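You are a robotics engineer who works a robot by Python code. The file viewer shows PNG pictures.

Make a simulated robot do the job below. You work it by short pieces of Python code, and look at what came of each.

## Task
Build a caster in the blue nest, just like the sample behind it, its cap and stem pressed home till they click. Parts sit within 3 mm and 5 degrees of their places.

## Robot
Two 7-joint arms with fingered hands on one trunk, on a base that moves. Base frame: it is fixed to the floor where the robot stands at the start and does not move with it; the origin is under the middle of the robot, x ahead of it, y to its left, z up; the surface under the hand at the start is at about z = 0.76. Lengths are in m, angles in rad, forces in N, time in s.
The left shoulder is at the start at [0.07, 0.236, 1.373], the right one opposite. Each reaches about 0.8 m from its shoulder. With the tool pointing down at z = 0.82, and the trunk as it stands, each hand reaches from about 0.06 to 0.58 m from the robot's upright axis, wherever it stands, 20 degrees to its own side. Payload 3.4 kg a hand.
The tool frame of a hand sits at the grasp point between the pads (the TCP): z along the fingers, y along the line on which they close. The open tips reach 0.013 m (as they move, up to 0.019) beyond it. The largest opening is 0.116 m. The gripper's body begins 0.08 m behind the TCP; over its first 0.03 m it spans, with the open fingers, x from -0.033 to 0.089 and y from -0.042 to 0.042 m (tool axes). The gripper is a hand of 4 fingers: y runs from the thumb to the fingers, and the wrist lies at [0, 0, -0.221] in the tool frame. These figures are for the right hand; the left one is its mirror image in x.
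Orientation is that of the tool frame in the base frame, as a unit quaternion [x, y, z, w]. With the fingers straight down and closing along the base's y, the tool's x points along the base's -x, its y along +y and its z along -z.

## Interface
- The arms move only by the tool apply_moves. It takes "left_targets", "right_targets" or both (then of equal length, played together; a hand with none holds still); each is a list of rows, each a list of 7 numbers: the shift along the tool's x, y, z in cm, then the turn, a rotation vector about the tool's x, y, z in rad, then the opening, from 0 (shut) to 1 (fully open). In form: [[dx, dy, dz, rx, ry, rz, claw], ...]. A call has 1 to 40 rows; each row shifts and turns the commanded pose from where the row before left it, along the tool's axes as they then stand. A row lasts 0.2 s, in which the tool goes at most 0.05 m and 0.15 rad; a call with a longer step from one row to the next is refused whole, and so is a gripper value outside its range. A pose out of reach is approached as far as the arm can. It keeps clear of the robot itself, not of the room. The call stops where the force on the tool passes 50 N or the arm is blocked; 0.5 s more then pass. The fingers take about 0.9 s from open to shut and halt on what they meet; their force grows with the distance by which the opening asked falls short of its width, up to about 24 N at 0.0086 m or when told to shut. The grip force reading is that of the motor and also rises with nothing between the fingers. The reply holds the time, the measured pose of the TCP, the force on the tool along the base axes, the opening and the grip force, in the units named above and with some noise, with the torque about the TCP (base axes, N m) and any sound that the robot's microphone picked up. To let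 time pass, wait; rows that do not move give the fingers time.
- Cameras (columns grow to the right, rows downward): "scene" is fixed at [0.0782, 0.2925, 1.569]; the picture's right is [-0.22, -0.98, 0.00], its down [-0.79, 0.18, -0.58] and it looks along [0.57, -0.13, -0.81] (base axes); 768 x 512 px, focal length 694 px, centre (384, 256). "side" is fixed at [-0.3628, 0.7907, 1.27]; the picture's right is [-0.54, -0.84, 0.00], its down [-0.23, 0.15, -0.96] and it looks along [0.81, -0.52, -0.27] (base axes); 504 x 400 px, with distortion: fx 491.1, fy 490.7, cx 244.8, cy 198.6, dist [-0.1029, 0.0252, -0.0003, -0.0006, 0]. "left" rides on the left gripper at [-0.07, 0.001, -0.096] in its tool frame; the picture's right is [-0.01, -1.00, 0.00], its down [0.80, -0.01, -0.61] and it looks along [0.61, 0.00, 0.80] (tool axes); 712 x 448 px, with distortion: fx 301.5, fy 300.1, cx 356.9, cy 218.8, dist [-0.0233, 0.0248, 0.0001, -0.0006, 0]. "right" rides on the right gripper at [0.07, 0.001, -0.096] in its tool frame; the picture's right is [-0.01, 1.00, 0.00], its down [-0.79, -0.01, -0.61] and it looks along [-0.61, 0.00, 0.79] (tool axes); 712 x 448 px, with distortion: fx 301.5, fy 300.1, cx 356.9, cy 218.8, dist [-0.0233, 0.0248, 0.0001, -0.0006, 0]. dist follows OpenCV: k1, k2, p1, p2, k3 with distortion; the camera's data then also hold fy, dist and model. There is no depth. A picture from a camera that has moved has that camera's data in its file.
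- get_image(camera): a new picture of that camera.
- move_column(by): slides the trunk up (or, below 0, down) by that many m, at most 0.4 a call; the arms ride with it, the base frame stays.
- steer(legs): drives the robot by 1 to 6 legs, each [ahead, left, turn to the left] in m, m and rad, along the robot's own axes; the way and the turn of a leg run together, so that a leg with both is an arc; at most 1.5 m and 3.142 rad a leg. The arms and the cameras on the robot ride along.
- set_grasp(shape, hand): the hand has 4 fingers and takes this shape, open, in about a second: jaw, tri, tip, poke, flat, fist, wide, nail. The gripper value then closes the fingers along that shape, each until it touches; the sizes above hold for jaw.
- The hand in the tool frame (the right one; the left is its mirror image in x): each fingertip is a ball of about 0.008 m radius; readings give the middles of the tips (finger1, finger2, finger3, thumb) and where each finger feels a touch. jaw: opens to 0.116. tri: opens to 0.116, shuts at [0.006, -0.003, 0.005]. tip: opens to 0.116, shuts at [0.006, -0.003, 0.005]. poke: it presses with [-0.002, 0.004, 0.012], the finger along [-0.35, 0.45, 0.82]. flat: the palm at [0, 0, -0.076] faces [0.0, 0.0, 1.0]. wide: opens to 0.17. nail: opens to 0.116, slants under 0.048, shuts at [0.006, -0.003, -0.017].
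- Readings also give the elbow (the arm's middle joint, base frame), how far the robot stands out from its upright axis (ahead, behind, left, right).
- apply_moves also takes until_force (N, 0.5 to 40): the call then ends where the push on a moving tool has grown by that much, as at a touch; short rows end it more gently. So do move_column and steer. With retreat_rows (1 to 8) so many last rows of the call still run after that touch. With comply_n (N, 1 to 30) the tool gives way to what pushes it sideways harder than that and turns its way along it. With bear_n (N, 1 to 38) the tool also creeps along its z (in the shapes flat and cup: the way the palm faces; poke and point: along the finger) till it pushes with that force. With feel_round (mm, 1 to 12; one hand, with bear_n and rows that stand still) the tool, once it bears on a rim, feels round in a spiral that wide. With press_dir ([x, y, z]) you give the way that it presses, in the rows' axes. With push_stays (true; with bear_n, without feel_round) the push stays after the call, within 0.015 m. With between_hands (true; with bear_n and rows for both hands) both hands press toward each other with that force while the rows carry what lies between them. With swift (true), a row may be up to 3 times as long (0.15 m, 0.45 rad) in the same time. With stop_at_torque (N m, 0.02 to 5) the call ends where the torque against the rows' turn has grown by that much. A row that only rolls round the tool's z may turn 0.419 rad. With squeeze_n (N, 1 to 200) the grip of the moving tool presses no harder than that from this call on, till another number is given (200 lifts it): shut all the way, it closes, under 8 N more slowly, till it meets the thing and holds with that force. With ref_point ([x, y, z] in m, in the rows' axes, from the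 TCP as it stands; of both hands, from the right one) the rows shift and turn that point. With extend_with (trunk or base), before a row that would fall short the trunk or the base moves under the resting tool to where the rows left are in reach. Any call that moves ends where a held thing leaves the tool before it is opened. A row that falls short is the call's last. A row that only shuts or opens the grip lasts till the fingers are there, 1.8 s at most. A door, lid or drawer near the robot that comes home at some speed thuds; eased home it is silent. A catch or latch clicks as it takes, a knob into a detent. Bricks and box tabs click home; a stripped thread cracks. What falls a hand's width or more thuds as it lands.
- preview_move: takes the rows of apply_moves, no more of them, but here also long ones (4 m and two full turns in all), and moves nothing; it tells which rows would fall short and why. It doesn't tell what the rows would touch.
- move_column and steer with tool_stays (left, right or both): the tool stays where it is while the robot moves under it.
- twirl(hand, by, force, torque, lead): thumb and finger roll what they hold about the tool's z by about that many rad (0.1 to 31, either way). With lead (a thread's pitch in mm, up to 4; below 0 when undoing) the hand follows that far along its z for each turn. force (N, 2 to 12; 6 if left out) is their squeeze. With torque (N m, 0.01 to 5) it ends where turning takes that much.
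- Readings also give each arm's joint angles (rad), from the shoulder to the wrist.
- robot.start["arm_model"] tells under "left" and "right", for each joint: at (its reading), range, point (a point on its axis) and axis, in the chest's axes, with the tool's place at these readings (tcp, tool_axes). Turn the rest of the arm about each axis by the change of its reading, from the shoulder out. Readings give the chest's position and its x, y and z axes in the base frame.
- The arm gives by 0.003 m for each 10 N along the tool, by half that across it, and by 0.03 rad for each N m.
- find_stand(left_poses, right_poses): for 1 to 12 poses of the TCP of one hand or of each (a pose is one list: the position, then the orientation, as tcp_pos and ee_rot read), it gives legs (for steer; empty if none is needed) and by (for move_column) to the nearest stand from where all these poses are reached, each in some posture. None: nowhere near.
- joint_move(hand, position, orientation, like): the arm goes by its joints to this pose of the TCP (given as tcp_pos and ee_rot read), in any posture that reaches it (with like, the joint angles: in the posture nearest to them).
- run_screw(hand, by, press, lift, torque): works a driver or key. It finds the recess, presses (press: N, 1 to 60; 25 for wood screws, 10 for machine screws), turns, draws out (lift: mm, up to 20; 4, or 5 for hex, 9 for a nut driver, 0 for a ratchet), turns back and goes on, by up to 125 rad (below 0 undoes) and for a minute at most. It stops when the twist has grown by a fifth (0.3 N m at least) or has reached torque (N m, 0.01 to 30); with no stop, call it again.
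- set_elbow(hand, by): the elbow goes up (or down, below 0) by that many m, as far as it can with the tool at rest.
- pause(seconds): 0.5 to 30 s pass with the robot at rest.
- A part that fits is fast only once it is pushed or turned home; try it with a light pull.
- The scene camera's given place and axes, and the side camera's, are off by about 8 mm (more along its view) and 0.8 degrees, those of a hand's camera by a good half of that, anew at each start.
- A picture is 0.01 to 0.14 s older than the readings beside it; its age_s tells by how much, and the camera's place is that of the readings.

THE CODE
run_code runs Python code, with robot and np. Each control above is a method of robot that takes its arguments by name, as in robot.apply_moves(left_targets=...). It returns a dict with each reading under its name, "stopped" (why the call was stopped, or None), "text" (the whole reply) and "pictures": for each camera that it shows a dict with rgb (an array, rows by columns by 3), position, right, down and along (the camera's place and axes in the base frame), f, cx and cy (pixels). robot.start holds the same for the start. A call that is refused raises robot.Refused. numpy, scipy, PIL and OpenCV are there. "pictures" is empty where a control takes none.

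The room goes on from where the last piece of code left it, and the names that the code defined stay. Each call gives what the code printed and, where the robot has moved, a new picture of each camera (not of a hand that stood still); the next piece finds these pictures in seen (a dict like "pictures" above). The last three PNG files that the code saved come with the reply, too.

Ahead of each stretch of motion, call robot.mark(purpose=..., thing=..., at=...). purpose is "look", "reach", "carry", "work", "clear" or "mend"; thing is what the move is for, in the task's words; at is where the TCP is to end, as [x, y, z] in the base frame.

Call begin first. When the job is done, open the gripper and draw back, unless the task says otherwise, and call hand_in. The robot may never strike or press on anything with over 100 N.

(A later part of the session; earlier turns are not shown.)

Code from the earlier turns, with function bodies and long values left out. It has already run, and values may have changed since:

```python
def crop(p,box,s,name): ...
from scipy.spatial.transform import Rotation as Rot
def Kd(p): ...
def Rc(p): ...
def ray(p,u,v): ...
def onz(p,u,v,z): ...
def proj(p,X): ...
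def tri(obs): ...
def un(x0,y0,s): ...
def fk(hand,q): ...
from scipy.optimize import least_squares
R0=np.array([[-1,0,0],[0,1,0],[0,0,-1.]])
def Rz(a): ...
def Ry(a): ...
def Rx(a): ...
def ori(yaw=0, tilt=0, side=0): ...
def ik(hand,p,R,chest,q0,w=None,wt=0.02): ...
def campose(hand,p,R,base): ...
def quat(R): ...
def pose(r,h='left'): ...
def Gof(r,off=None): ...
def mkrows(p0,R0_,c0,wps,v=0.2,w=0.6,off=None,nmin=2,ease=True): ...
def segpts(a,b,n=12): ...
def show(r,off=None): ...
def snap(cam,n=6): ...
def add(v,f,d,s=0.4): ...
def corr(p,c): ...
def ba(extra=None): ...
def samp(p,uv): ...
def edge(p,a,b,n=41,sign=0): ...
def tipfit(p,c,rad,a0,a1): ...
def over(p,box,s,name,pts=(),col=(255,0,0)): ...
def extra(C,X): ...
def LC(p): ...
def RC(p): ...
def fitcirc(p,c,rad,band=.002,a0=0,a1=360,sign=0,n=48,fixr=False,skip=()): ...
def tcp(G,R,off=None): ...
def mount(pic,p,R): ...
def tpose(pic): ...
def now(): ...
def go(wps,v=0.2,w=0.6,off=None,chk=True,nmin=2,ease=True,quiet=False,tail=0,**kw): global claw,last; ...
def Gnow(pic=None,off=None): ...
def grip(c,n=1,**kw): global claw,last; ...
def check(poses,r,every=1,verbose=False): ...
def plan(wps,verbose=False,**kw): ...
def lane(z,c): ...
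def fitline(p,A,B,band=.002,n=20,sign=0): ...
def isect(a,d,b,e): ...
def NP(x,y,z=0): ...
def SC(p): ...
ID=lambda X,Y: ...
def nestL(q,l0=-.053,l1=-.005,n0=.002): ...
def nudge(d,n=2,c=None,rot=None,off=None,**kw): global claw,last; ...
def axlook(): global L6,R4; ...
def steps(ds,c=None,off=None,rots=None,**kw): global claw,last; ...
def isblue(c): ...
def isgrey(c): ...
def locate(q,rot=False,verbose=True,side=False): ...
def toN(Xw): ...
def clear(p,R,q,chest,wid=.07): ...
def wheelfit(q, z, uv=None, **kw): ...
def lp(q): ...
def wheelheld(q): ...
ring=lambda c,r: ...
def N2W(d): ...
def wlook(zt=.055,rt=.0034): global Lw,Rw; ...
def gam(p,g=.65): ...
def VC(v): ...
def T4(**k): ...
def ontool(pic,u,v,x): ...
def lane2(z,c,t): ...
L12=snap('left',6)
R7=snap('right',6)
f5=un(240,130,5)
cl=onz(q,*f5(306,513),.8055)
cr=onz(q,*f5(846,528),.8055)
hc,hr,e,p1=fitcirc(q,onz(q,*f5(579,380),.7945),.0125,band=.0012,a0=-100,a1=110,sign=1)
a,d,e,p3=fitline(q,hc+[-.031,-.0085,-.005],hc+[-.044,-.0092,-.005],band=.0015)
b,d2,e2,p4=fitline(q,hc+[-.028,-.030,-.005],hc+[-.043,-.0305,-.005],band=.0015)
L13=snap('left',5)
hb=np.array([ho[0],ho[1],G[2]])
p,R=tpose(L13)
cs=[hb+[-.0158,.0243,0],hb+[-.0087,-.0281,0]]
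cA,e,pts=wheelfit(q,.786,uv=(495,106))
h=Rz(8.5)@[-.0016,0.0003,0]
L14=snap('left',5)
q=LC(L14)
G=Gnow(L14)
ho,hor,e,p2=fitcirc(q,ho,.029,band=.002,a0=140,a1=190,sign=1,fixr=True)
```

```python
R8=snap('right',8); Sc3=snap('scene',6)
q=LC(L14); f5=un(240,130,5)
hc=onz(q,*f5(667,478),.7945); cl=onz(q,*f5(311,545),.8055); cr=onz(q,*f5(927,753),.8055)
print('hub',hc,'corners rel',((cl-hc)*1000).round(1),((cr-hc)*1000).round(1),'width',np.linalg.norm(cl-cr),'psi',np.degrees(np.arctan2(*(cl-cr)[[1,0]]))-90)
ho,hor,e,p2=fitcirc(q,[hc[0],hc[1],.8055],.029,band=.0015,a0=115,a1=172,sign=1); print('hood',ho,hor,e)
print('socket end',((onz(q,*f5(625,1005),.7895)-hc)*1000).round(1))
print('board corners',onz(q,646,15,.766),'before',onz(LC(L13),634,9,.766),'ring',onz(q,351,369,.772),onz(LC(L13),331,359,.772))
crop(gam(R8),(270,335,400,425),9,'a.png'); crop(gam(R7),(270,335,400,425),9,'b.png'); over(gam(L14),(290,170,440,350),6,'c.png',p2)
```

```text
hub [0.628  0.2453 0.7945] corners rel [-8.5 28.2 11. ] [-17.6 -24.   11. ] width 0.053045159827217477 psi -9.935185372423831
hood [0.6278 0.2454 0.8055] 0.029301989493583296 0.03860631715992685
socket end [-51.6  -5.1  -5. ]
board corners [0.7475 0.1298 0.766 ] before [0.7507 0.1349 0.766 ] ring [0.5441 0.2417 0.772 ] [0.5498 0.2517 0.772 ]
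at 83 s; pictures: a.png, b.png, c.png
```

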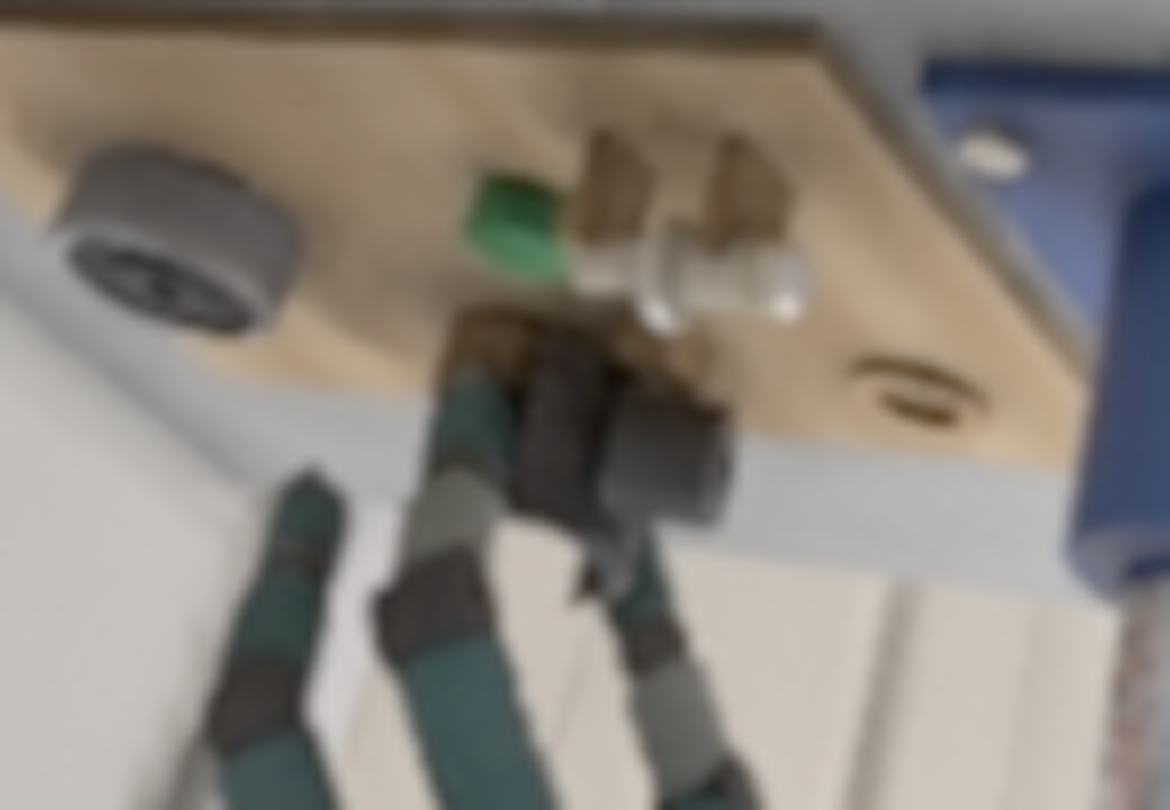

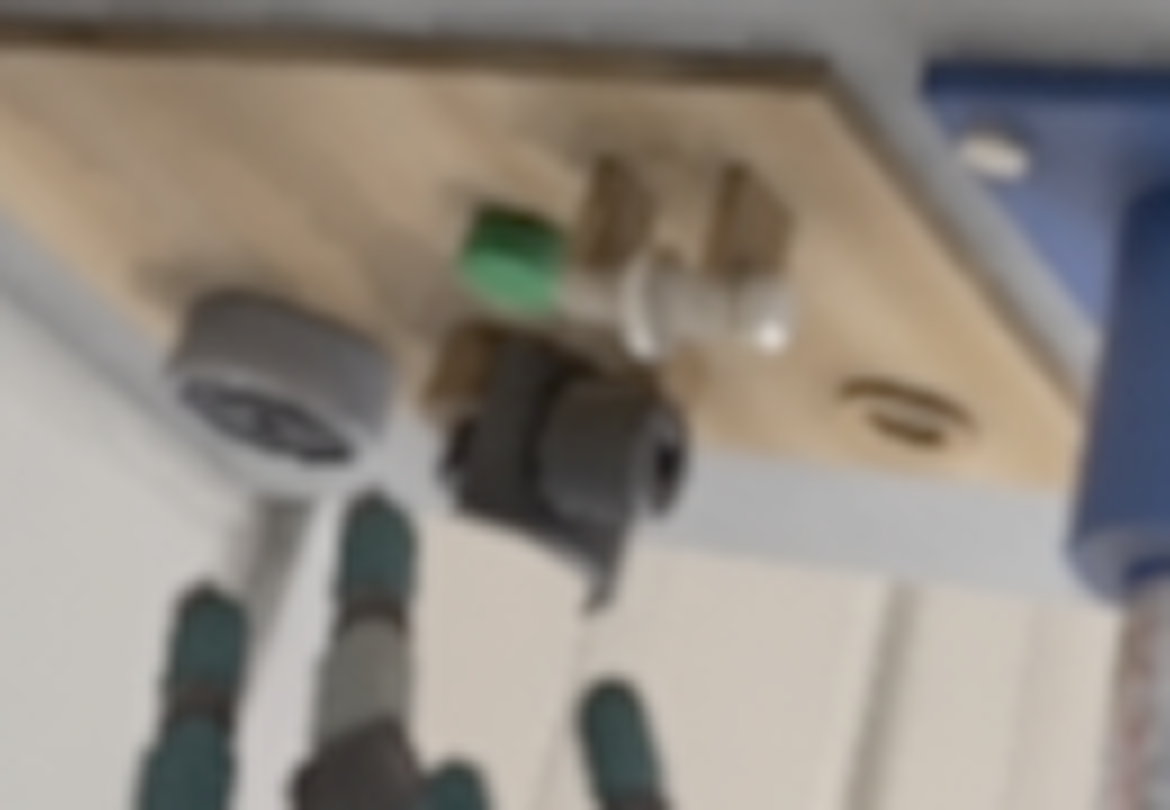

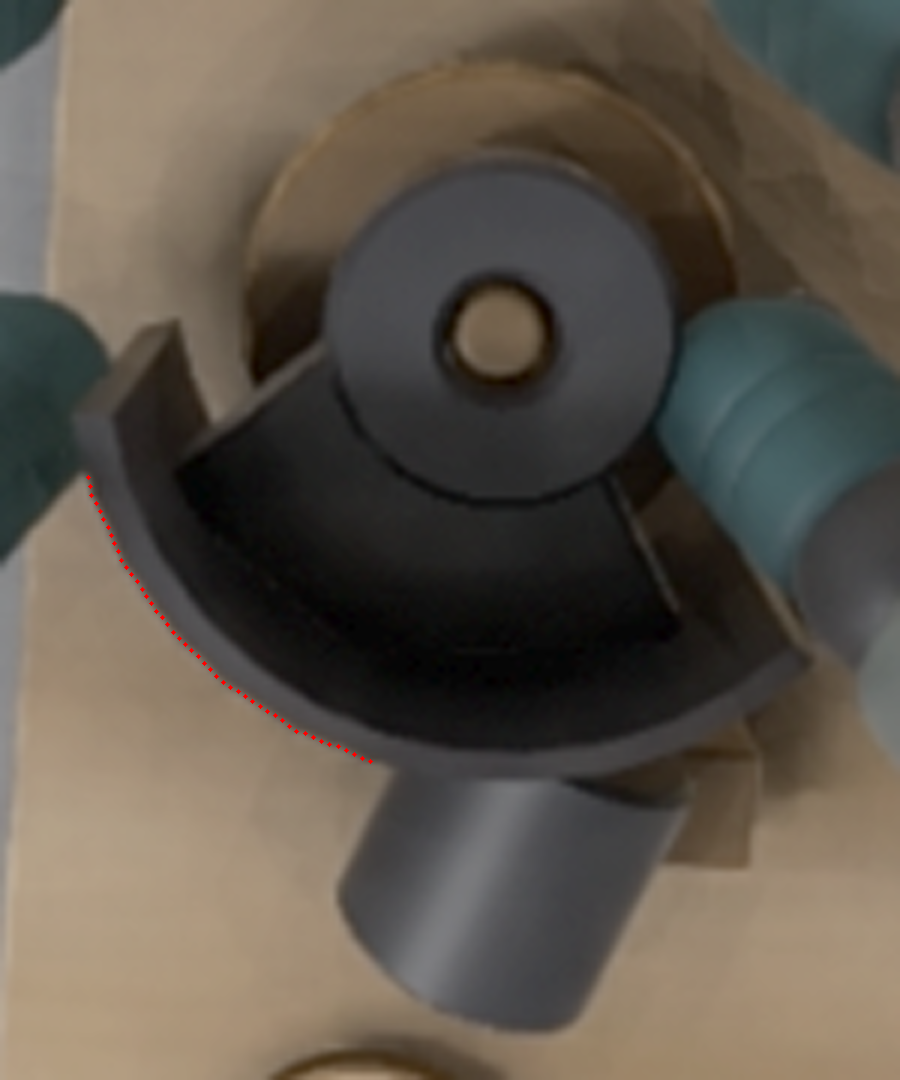

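```python
HB=np.array([0.6279,0.2453,0.7945]); ybd=-14.7; TH=243.0; TB=35
def gripB(HB,ybd,dz=-.0015):
    a=np.radians(TH+ybd); return HB+[.0085*np.cos(a),.0085*np.sin(a),dz],ori(TH+ybd-270,TB)
GB,Rbd=gripB(HB,ybd); print(GB)
robot.mark(purpose='mend',thing='body',at=tcp(GB,Rbd))
grip(.48)
G0=Gnow(); p0,Rr=now()
go([(G0+[0,0,.022],Rr,.48),(GB+[0,0,.024],Rbd,.48)],v=0.1,w=0.7)
L15=snap('left',6); q=LC(L15); print(Gnow(L15))
over(gam(L15),(240,130,480,350),5,'a.png',list(proj(q,[HB,GB])))
```

```text
[0.6222 0.239  0.793 ]
t 83.6 stop None G [0.6201 0.2523 0.7933] rpy [-30.11   0.07   8.57] F [-0.2, -0.3, 0.5] M [-0.01, 0.02, 0.02] w 0.0565 gf 0.0 elbow [0.2387, 0.3453, 1.0151]
   tips [[-0.0194, 0.0358, 0.0047], [0.019, 0.0363, 0.0058], [0.0183, -0.0371, 0.0051], [-0.0194, -0.036, 0.0042]] q [0.641, 0.478, -0.691, 1.286, 0.421, -1.152, 2.211] chest [0.0037, 0.0004, 1.2028]
   >> left joints allow a turn about the tool's z of: [5.76, -1.396]
min clearance post 0.042 shelf 0.027 ikerr 0.0001 maxq4 1.34 end q [ 0.68  0.59 -0.64  1.2   1.1  -1.02  1.05] elbow [0.238 0.373 1.034]
t 86.9 stop None G [0.6209 0.2394 0.8179] rpy [-35.34  -0.27 -41.63] F [0.6, -1.2, -0.4] M [0.01, 0.03, -0.01] w 0.0556 gf 0.0 elbow [0.2368, 0.3727, 1.0349]
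   tips [[-0.0194, 0.0358, 0.0047], [0.019, 0.0363, 0.0058], [0.019, -0.0363, 0.0055], [-0.0194, -0.036, 0.0042]] q [0.679, 0.6, -0.646, 1.211, 1.124, -1.023, 1.025] chest [0.0038, 0.0006, 1.2028]
   >> left joints allow a turn about the tool's z of: [4.014, -2.618]
[0.6208 0.2388 0.8186]
at 87 s; pictures: scene, left, side, a.png
```

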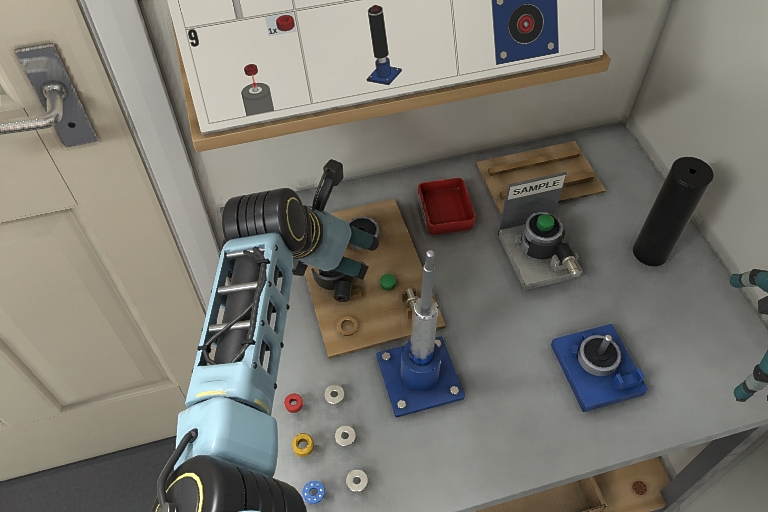

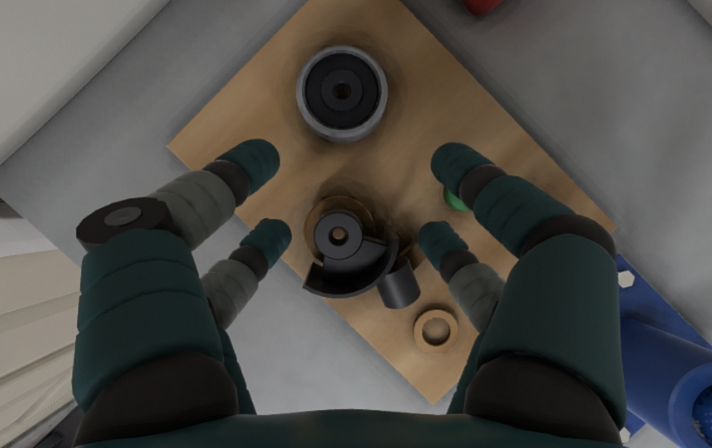

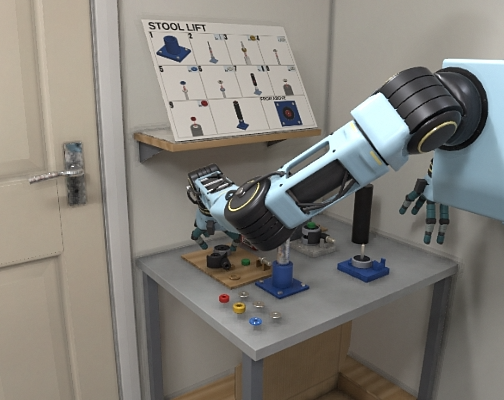

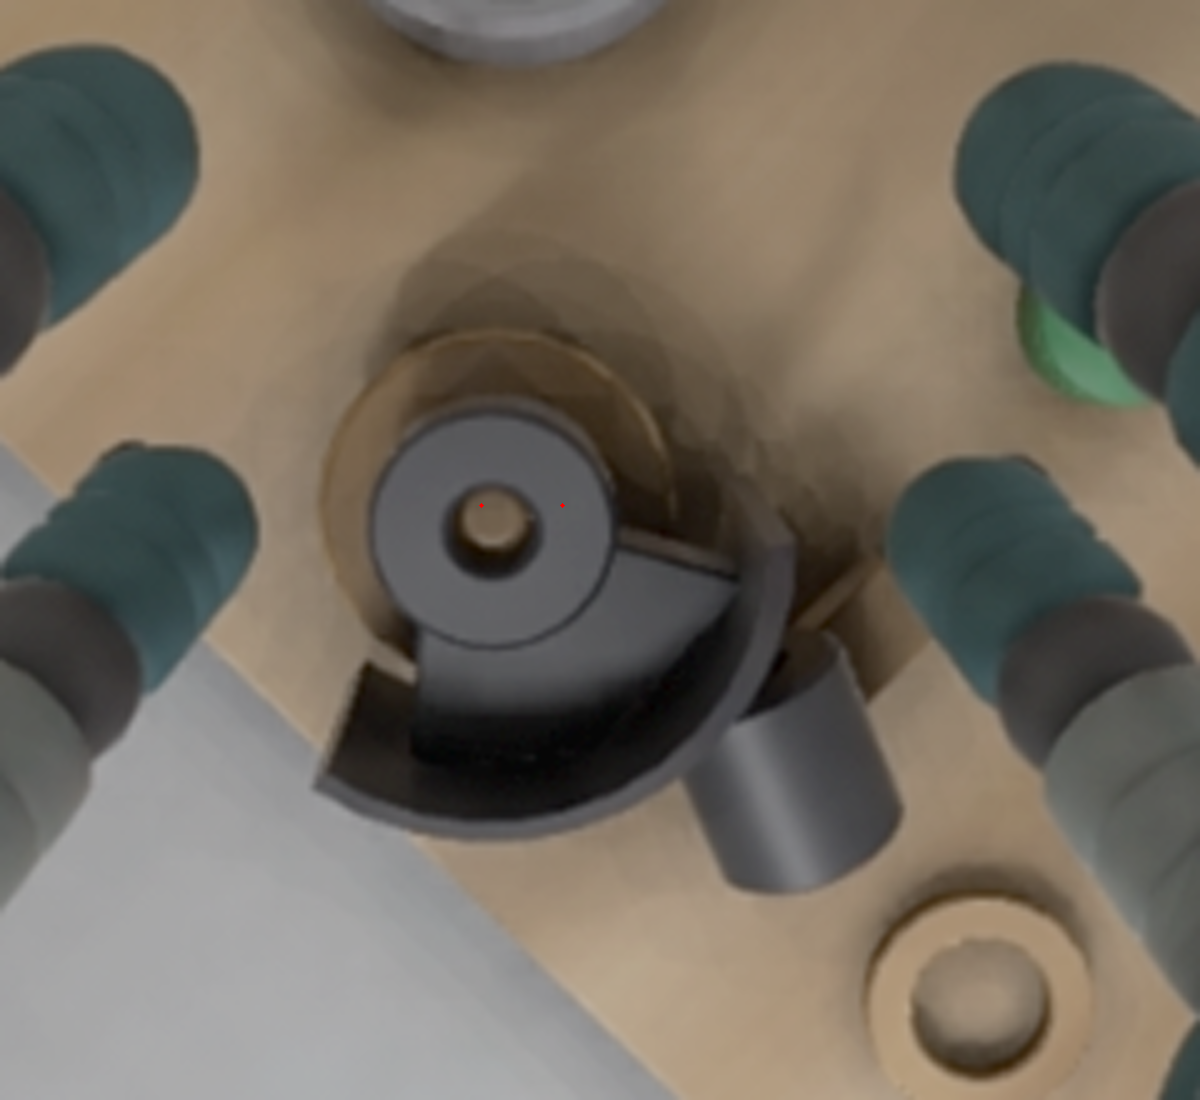

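```python
BM=dict(rh=.0123,ri=.0265,ro=.0293,a0=120.,a1=250.,zt=.011,zb=-.021,sy=-.018,sz=-.005,sr=.011,sx0=-.0266,sx1=-.0475)
def pol(r,a,z): a=np.radians(a); return np.array([r*np.cos(a),r*np.sin(a),z])
def bpts(B=BM): return dict(hub=np.zeros(3),TLo=pol(B['ro'],B['a0'],B['zt']),TRo=pol(B['ro'],B['a1'],B['zt']),BLi=pol(B['ri'],B['a0'],B['zb']),BRi=pol(B['ri'],B['a1'],B['zb']),BLo=pol(B['ro'],B['a0'],B['zb']),BRo=pol(B['ro'],B['a1'],B['zb']),sock=np.array([B['sx1'],B['sy'],B['sz']]))
def bcurves(cam_b,B=BM,which=('hub','out','in','side','front','ends')):
    L=[]
    if 'hub' in which: L.append(('hub',[pol(B['rh'],a,0) for a in np.linspace(0,360,41)]))
    if 'out' in which: L.append(('out',[pol(B['ro'],a,B['zt']) for a in np.linspace(B['a0']+2,B['a1']-2,33)]))
    if 'in' in which: L.append(('in',[pol(B['ri'],a,B['zt']) for a in np.linspace(B['a0']+2,B['a1']-2,33)]))
    d=cam_b[1:]-[B['sy'],B['sz']]; ph=np.arctan2(d[1],d[0]); al=np.arccos(B['sr']/np.linalg.norm(d))
    sp=lambda x,a:np.array([x,B['sy']+B['sr']*np.cos(a),B['sz']+B['sr']*np.sin(a)])
    if 'side' in which:
        L.append(('sideL',[sp(x,ph-al) for x in np.linspace(-.037,-.046,8)])); L.append(('sideR',[sp(x,ph+al) for x in np.linspace(-.029,-.046,12)]))
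    if 'front' in which: L.append(('front',[sp(B['sx1'],a) for a in np.linspace(ph-al*.7,ph+al*.7,16)]))
    if 'ends' in which: L.append(('endL',[pol(B['ro'],B['a0'],z) for z in np.linspace(B['zb']+.002,B['zt']-.001,14)]))
    return [(n,np.array(c)) for n,c in L]
def bdraw(q,t,Rb_):
    cb=Rb_.T@(q['position']-t); return list(proj(q,np.vstack([c for n,c in bcurves(cb)]+[np.array(list(bpts().values()))])@Rb_.T+t))
def bpnp(obs,t0,R0b,zprior=.001):
    P_=bpts()
    def f(x):
        Rb_=Rot.from_rotvec(x[3:]).as_matrix()@R0b; t=t0+x[:3]
        return np.r_[np.concatenate([proj(q,[t+Rb_@P_[k]])[0]-uv for q,k,uv in obs])/.4,x[2]/zprior,x[3:]/.3]
    s=least_squares(f,np.zeros(6),x_scale=.001); return t0+s.x[:3],Rot.from_rotvec(s.x[3:]).as_matrix()@R0b,s.fun[:-4]*.4
def bfit(q,t,Rb_,which=('hub','out','in','side','front','ends'),bands=(2.5,1.5),zprior=.0015,mask=None):
    t00=t.copy()
    for band in bands:
        cb=Rb_.T@(q['position']-t); O=[]
        for n,c in bcurves(cb,which=which):
            uv=proj(q,c@Rb_.T+t); tg=np.gradient(uv,axis=0); nr=np.c_[-tg[:,1],tg[:,0]]; nr/=np.linalg.norm(nr,axis=1)[:,None]
            for k in range(len(c)):
                if mask and mask(n,uv[k]): continue
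                e,m=edge(q,uv[k]-nr[k]*band,uv[k]+nr[k]*band,n=25); O.append((c[k],nr[k],e,m))
        Cc,Nn,Ee,Mm=[np.array([o[i] for o in O]) for i in range(4)]; w=np.sqrt(np.clip(Mm/np.median(Mm),0,1.5))
        def f(x):
            R_=Rot.from_rotvec(x[3:]).as_matrix()@Rb_
            return np.r_[w*((proj(q,Cc@R_.T+t+x[:3])-Ee)*Nn).sum(1)/.3,(t[2]+x[2]-t00[2])/zprior]
        s=least_squares(f,np.zeros(6),loss='cauchy',x_scale=.001); t=t+s.x[:3]; Rb_=Rot.from_rotvec(s.x[3:]).as_matrix()@Rb_
    return t,Rb_,np.median(np.abs(s.fun))*.3,list(Ee)
def ypr(R): return Rot.from_matrix(R).as_euler('ZYX',degrees=True).round(2)
f5=un(240,130,5)
for nm,pic,d,y0,t0 in [('L12',L12,dict(hub=(579,380),TLo=(306,513),TRo=(846,528),BLi=(373,456),BRi=(782,470)),3,np.array([.6336,.2545,.7945])),
                 ('L14',L14,dict(hub=(667,478),TLo=(311,545),TRo=(927,753),BLi=(398,466)),-14.7,HB),
                 ('L15',L15,dict(hub=(492,530),TLo=(315,788),TRo=(795,543),BLi=(367,660)),-14.7,HB)]:
    q=LC(pic); t,Rb_,res=bpnp([(q,k,np.array(f5(*v))) for k,v in d.items()],t0,Rz(y0)); print(nm,t,ypr(Rb_),res.round(1))
    t,Rb_,e,pts=bfit(q,t,Rb_); print('   edges',t,ypr(Rb_),e)
    if nm=='L12': over(gam(pic),(290,170,420,310),7,'a.png',bdraw(q,t,Rb_))
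over(gam(L15),(290,190,430,320),7,'b.png',bdraw(q,t,Rb_))
R9=snap('right',8); crop(gam(R9),(290,345,380,425),10,'c.png')
```

```text
L12 [0.6339 0.2542 0.7947] [ 2.71  0.06 -0.41] [ 0.2  0.8 -0.4 -0.3  0.3 -0.1  0.4  0.1 -0.4 -0.3]
   edges [0.6338 0.2541 0.7946] [ 2.42 -3.29 -3.33] 0.22962297342613533
L14 [0.6278 0.2452 0.7951] [-14.79  -3.03   0.22] [ 0.2  0.7 -0.2 -0.1 -0.  -0.4  0.  -0.1]
   edges [0.6279 0.2454 0.7956] [-14.18  -3.89   0.05] 0.39547143316315464
L15 [0.625  0.2459 0.7962] [-17.82  -8.52  -2.26] [ 0.4  0.3  0.1 -0.2 -0.4 -0.1 -0.1 -0. ]
   edges [0.6249 0.246  0.7974] [-17.92 -10.97  -5.84] 0.26976952158278
at 87 s; pictures: a.png, b.png, c.png
```

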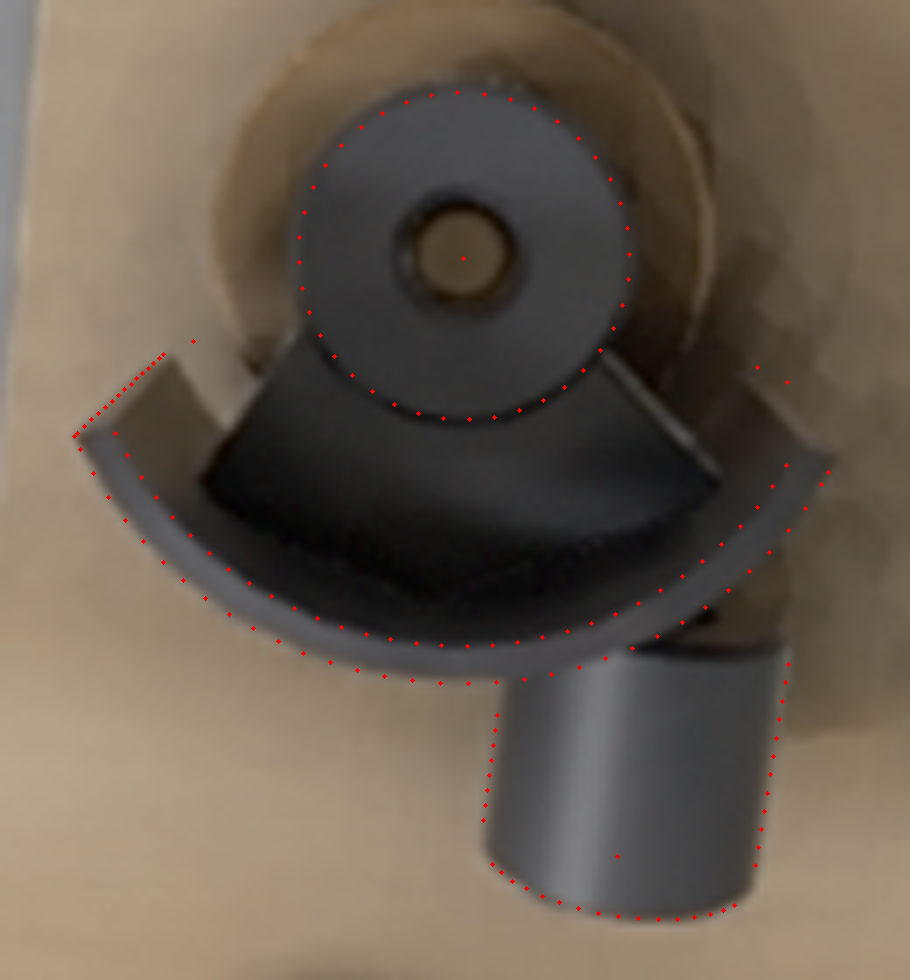

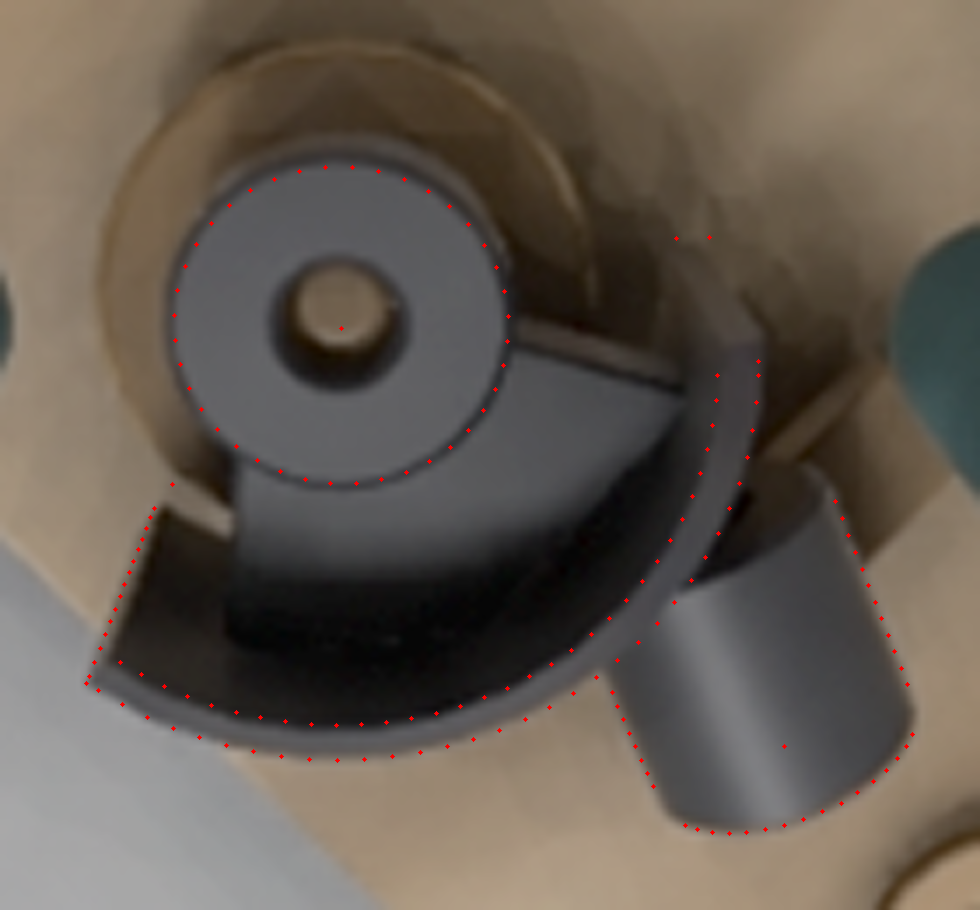

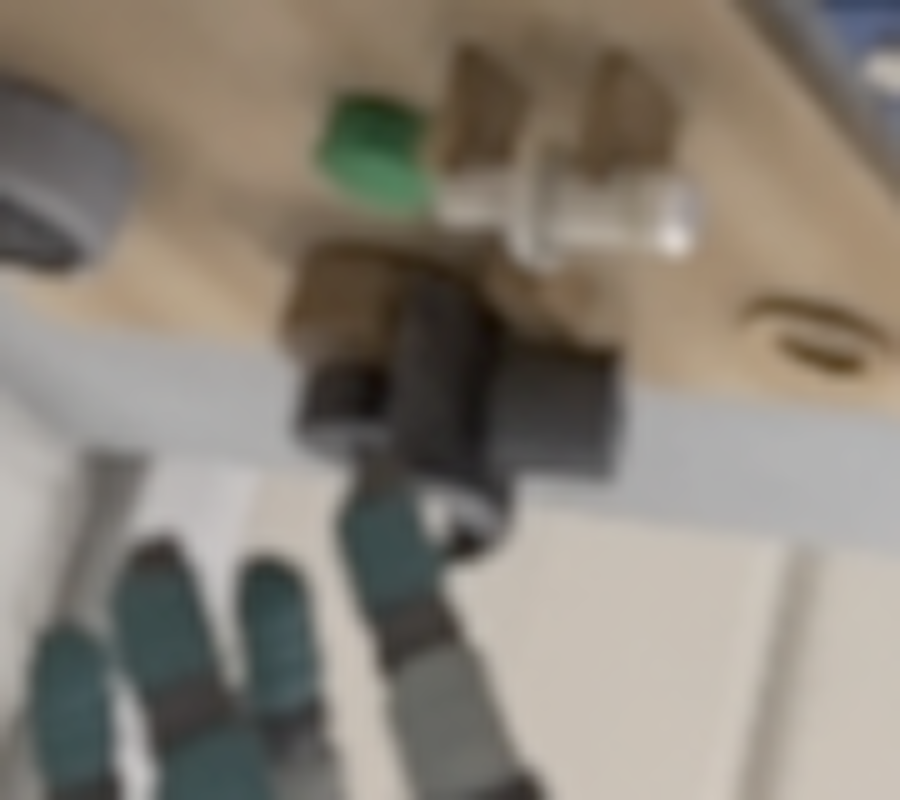

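```python
tb=np.array([0.625,0.2459,0.7963]); Rbody=Rot.from_euler('ZYX',[-17.8,-8.3,-2.4],degrees=True).as_matrix()
TB=33; GBb=pol(.0085,TH,-.002); Rrel=ori(TH-270,TB)
GB=tb+Rbody@GBb; Rbd=Rbody@Rrel; print(GB,Rot.from_matrix(Rbd@R0.T).as_euler('yxz',degrees=True))
robot.mark(purpose='mend',thing='body',at=tcp(GB,Rbd))
go([(GB+Rbody@[0,0,.012],Rbd,.48),(GB,Rbd,.47)],v=0.05,w=.4)
L16=snap('left',6); q=LC(L16); G=Gnow(L16); p,R=tpose(L16)
t,Rb_,e,pts=bfit(q,tb,Rot.from_euler('ZYX',[-17.9,-11,-5.8],degrees=True).as_matrix(),bands=(5,2.5,1.5)); print(t,ypr(Rb_),e,'G',G,'G in body',(Rbody.T@(G-t)*1000).round(1),'want',(GBb*1000).round(1))
over(gam(L16),(240,130,480,350),5,'a.png',bdraw(q,t,Rb_)+list(proj(q,[G+R@[0,y,0] for y in(-.027,-.021,0,.021,.027)])))
```

```text
[0.6193 0.2397 0.7941] [-41.4818   1.6398 -44.8526]
min clearance post 0.074 shelf 0.031 ikerr 0.0000 maxq4 1.22 end q [ 0.59  0.6  -0.6   1.17  1.23 -0.89  0.81] elbow [0.222 0.375 1.021]
t 88.7 stop None G [0.619  0.2401 0.7952] rpy [-41.34   1.81 -44.83] F [0.3, -0.5, 0.1] M [0.03, 0.02, 0.0] w 0.0551 gf 0.0 elbow [0.2186, 0.3778, 1.0233]
   tips [[-0.0194, 0.0358, 0.0047], [0.019, 0.0363, 0.0058], [0.019, -0.0363, 0.0055], [-0.0193, -0.0349, 0.0053]] q [0.597, 0.618, -0.628, 1.196, 1.236, -0.876, 0.836] chest [0.0036, 0.0007, 1.203]
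   >> left joints allow a turn about the tool's z of: [3.84, -2.269]
[0.625  0.2453 0.7967] [-17.89 -10.68  -5.65] 0.2877929255597338 G [0.618  0.2393 0.7952] G in body [-5.  -7.8 -1.1] want [-3.9 -7.6 -2. ]
at 89 s; pictures: scene, left, side, a.png
```

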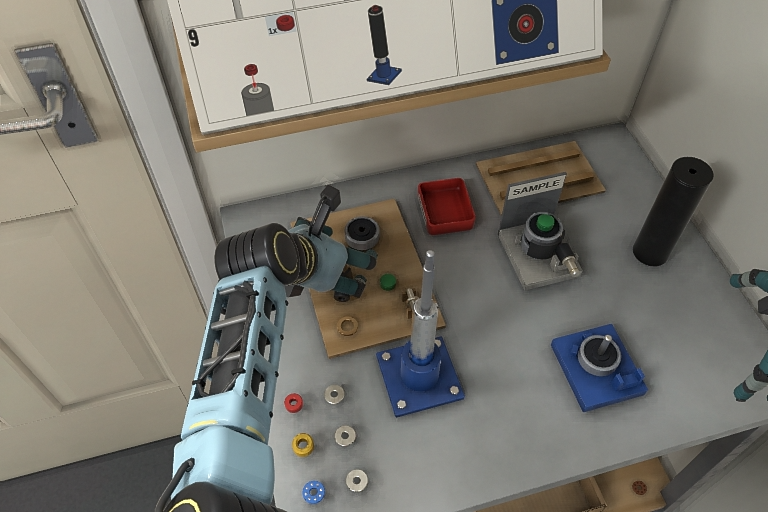

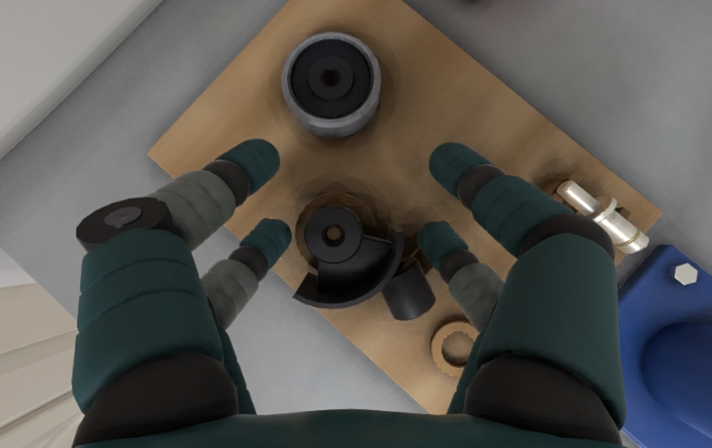

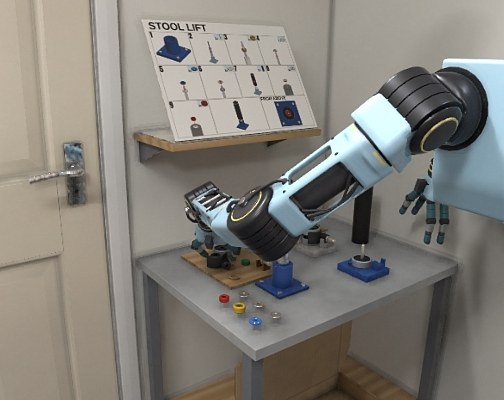

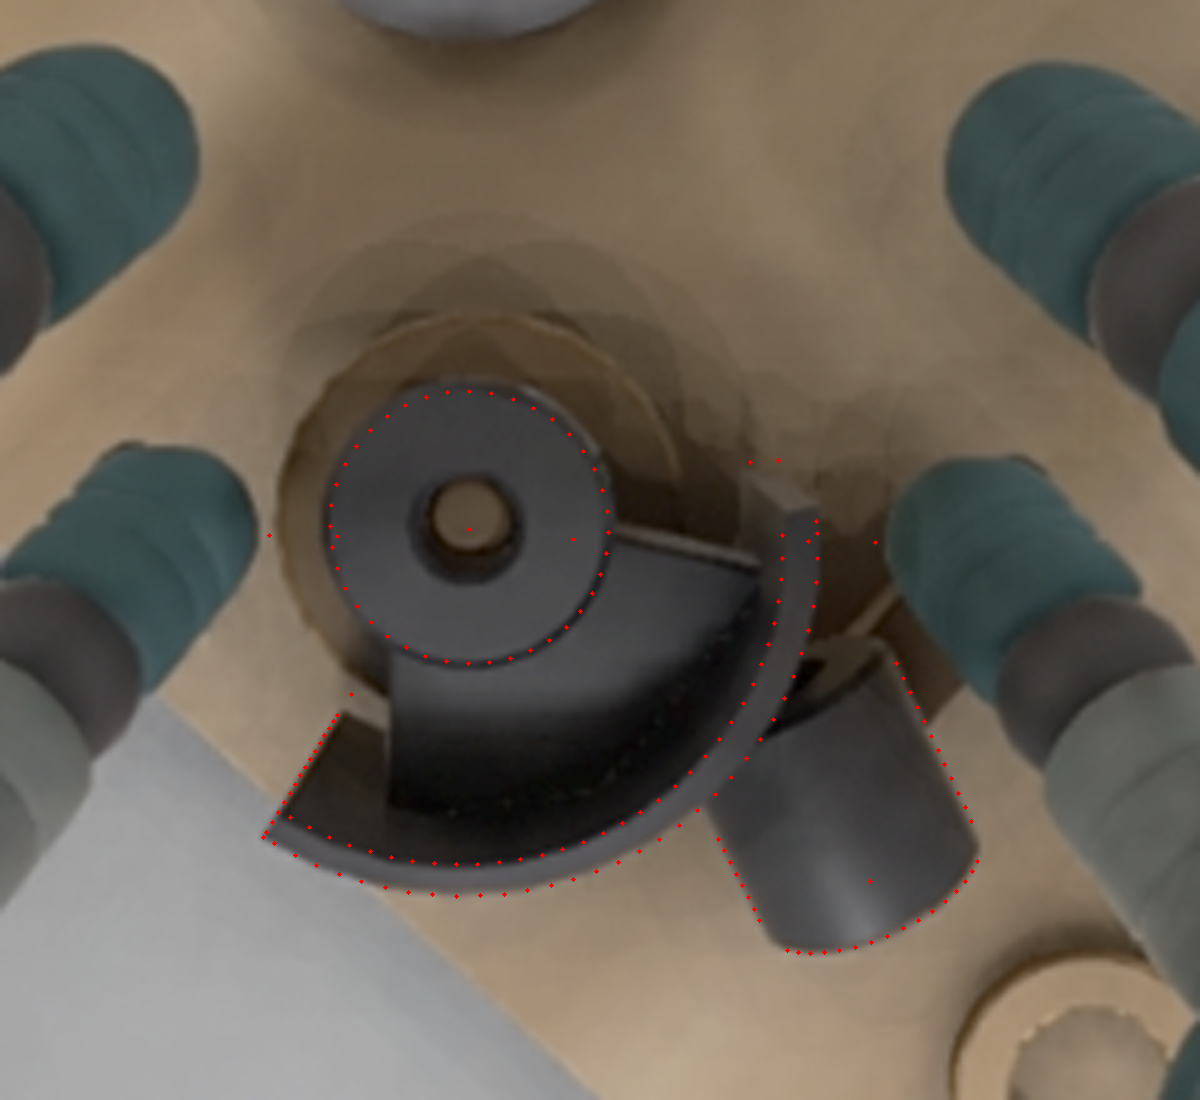

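```python
steps([[.0003,0,-.0012],[0,0,0],[0,0,0],[0,0,0]],c=[.45,.40,.24,.24],squeeze_n=16)
L17=snap('left',6); q=LC(L17); G=Gnow(L17); p,R=tpose(L17)
t,Rb_,e,pts=bfit(q,t,Rb_,bands=(4,2.5,1.5)); print(t,ypr(Rb_),e,'G',G,'G in body',(Rbody.T@(G-t)*1000).round(1))
over(gam(L17),(240,130,480,350),5,'a.png',bdraw(q,t,Rb_))
```

```text
t 91.0 stop None G [0.6186 0.2409 0.7941] rpy [-41.24   1.76 -44.85] F [-0.4, 0.2, 1.4] M [0.01, 0.01, -0.02] w 0.0298 gf 0.0 elbow [0.2186, 0.3778, 1.0233]
   tips [[-0.0188, 0.022, 0.0051], [0.0197, 0.0254, 0.0061], [0.0193, -0.0251, 0.0061], [-0.0194, -0.021, 0.004]] q [0.597, 0.618, -0.628, 1.192, 1.237, -0.874, 0.833] chest [0.0035, 0.0006, 1.203]
   >> left_touch: [-, [0.018, 0.0198, 0.0062], [0.019, -0.0206, 0.0052], -]
   >> left joints allow a turn about the tool's z of: [3.84, -2.269]
   asked [ 0.3  0.  -1.2] true [ 0.15 -0.19 -1.21] turn [-0.17  0.11  0.08] now [0.6182 0.2391 0.794 ]
[0.6263 0.2431 0.7969] [-19.23  -6.23  -1.62] 0.25189460368280286 G [0.6182 0.2391 0.794 ] G in body [-6.9 -6.3 -2.2]
at 91 s; pictures: scene, left, side, a.png
```

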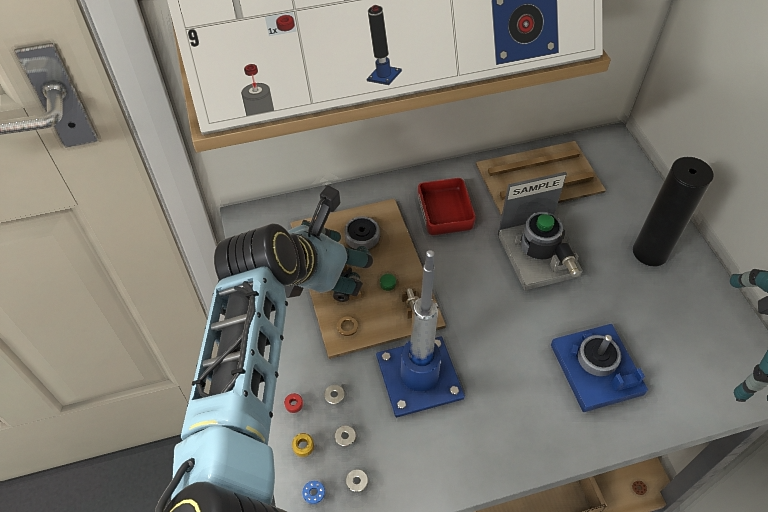

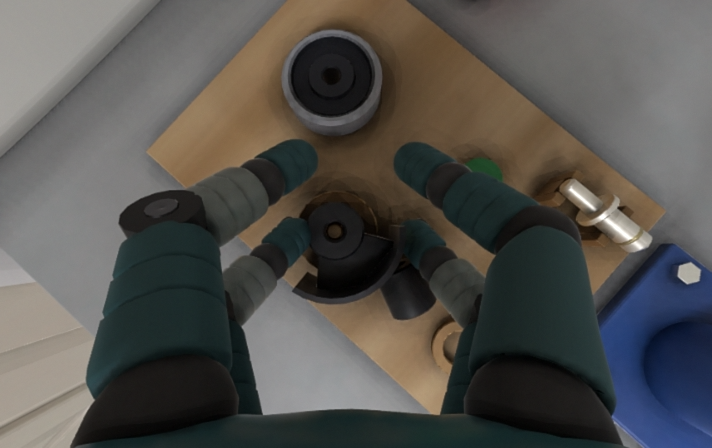

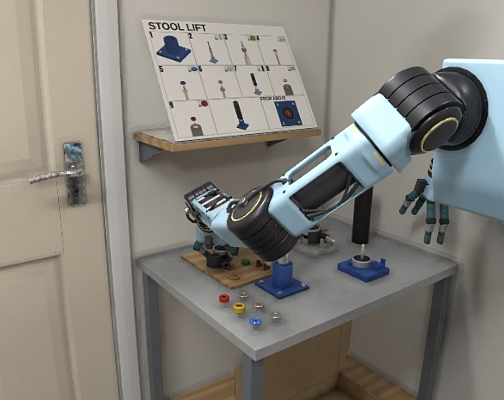

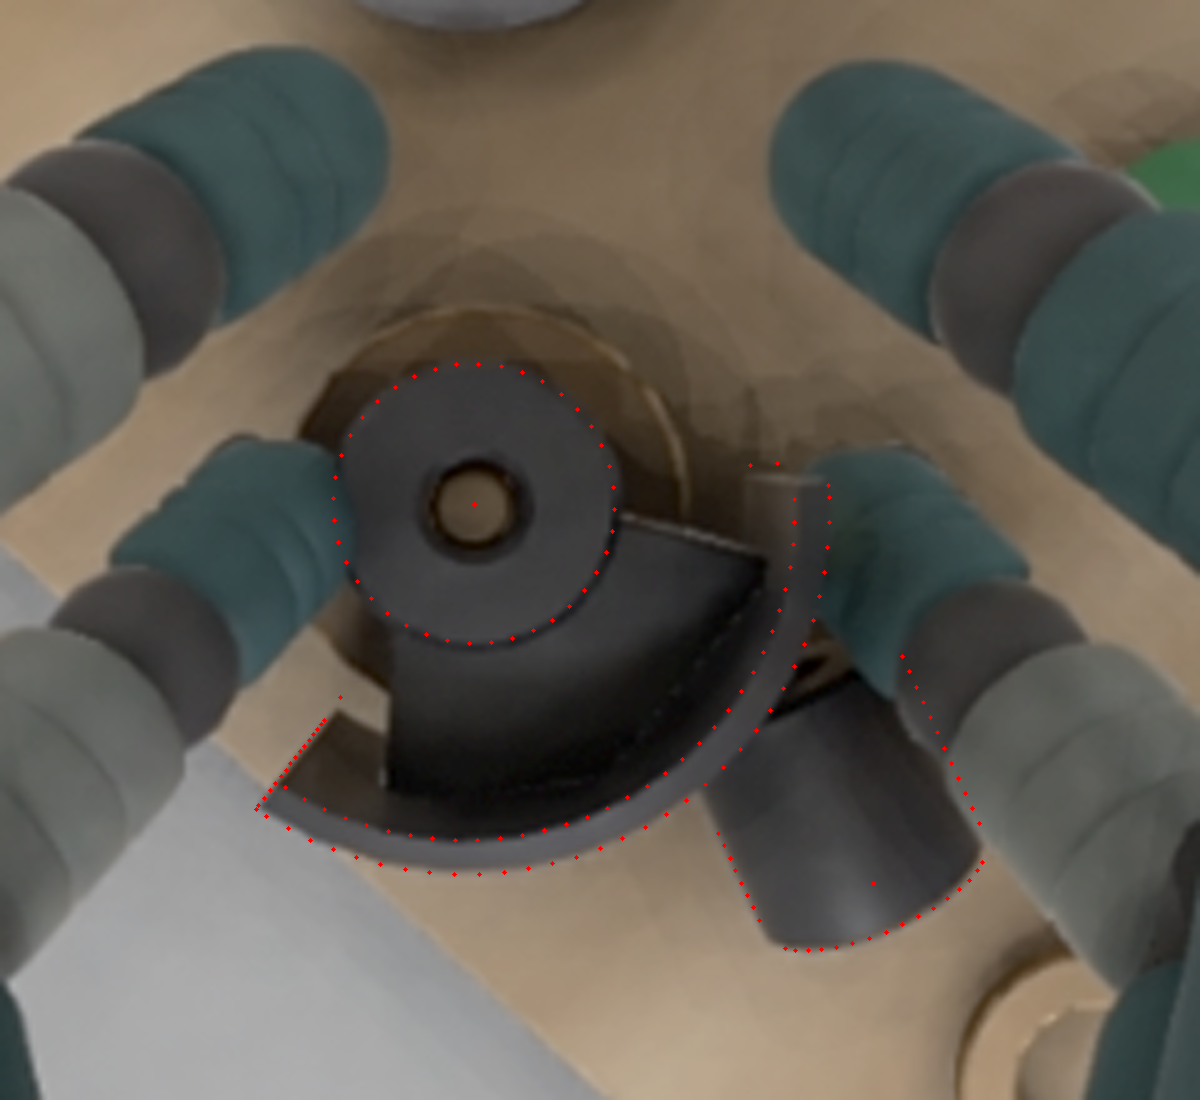

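```python
robot.mark(purpose='carry',thing='body',at=tcp([.42,-.065,.804],ori(-24,35)))
steps([[0,0,0],[0,0,0],[0,0,.001],[0,0,.003],[0,0,.005],[0,0,.007],[0,0,.006],[0,0,.003]],c=[.18,.12,.12,.12,.12,.12,.12,.12],squeeze_n=18)
L18=snap('left',6); q=LC(L18); G=Gnow(L18); p,R=tpose(L18)
p7,R7_=tpose(L17); t2=p+R@(R7_.T@(t-p7)); Rb2=R@R7_.T@Rb_
t,Rb_,e,pts=bfit(q,t2,Rb2,bands=(4,2.5,1.5)); print(t,ypr(Rb_),e,'expected',t2,ypr(Rb2))
over(gam(L18),(240,130,480,350),5,'a.png',[]); R10=snap('right',6); crop(gam(R10),(290,345,380,435),9,'b.png')
```

```text
t 98.2 stop None G [0.6196 0.2409 0.8168] rpy [-41.24   1.76 -44.85] F [0.6, -0.3, -0.5] M [0.0, 0.01, -0.03] w 0.0228 gf 18.5 elbow [0.2187, 0.3866, 1.0287]
   tips [[-0.0188, 0.0019, -0.0027], [0.0195, 0.025, 0.0049], [0.0188, -0.0251, 0.0055], [-0.0193, -0.0089, 0.0003]] q [0.609, 0.646, -0.62, 1.257, 1.223, -0.916, 0.89] chest [0.0037, 0.0007, 1.203]
   >> left_touch: [-, [0.0183, 0.0196, 0.0044], [0.0186, -0.0216, 0.0049], -]
   >> left joints allow a turn about the tool's z of: [3.84, -2.793]
   asked [ 0.  0. 25.] true [ 1.67  0.36 22.5 ] turn [-0.02  0.02 -0.1 ] now [0.6198 0.2394 0.8165]
[0.6275 0.2438 0.8183] [-19.64  -9.15  -4.35] 0.2636106153146796 expected [0.628  0.2435 0.8195] [-19.33  -6.23  -1.65]
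at 100 s; pictures: scene, left, side, a.png, b.png
```

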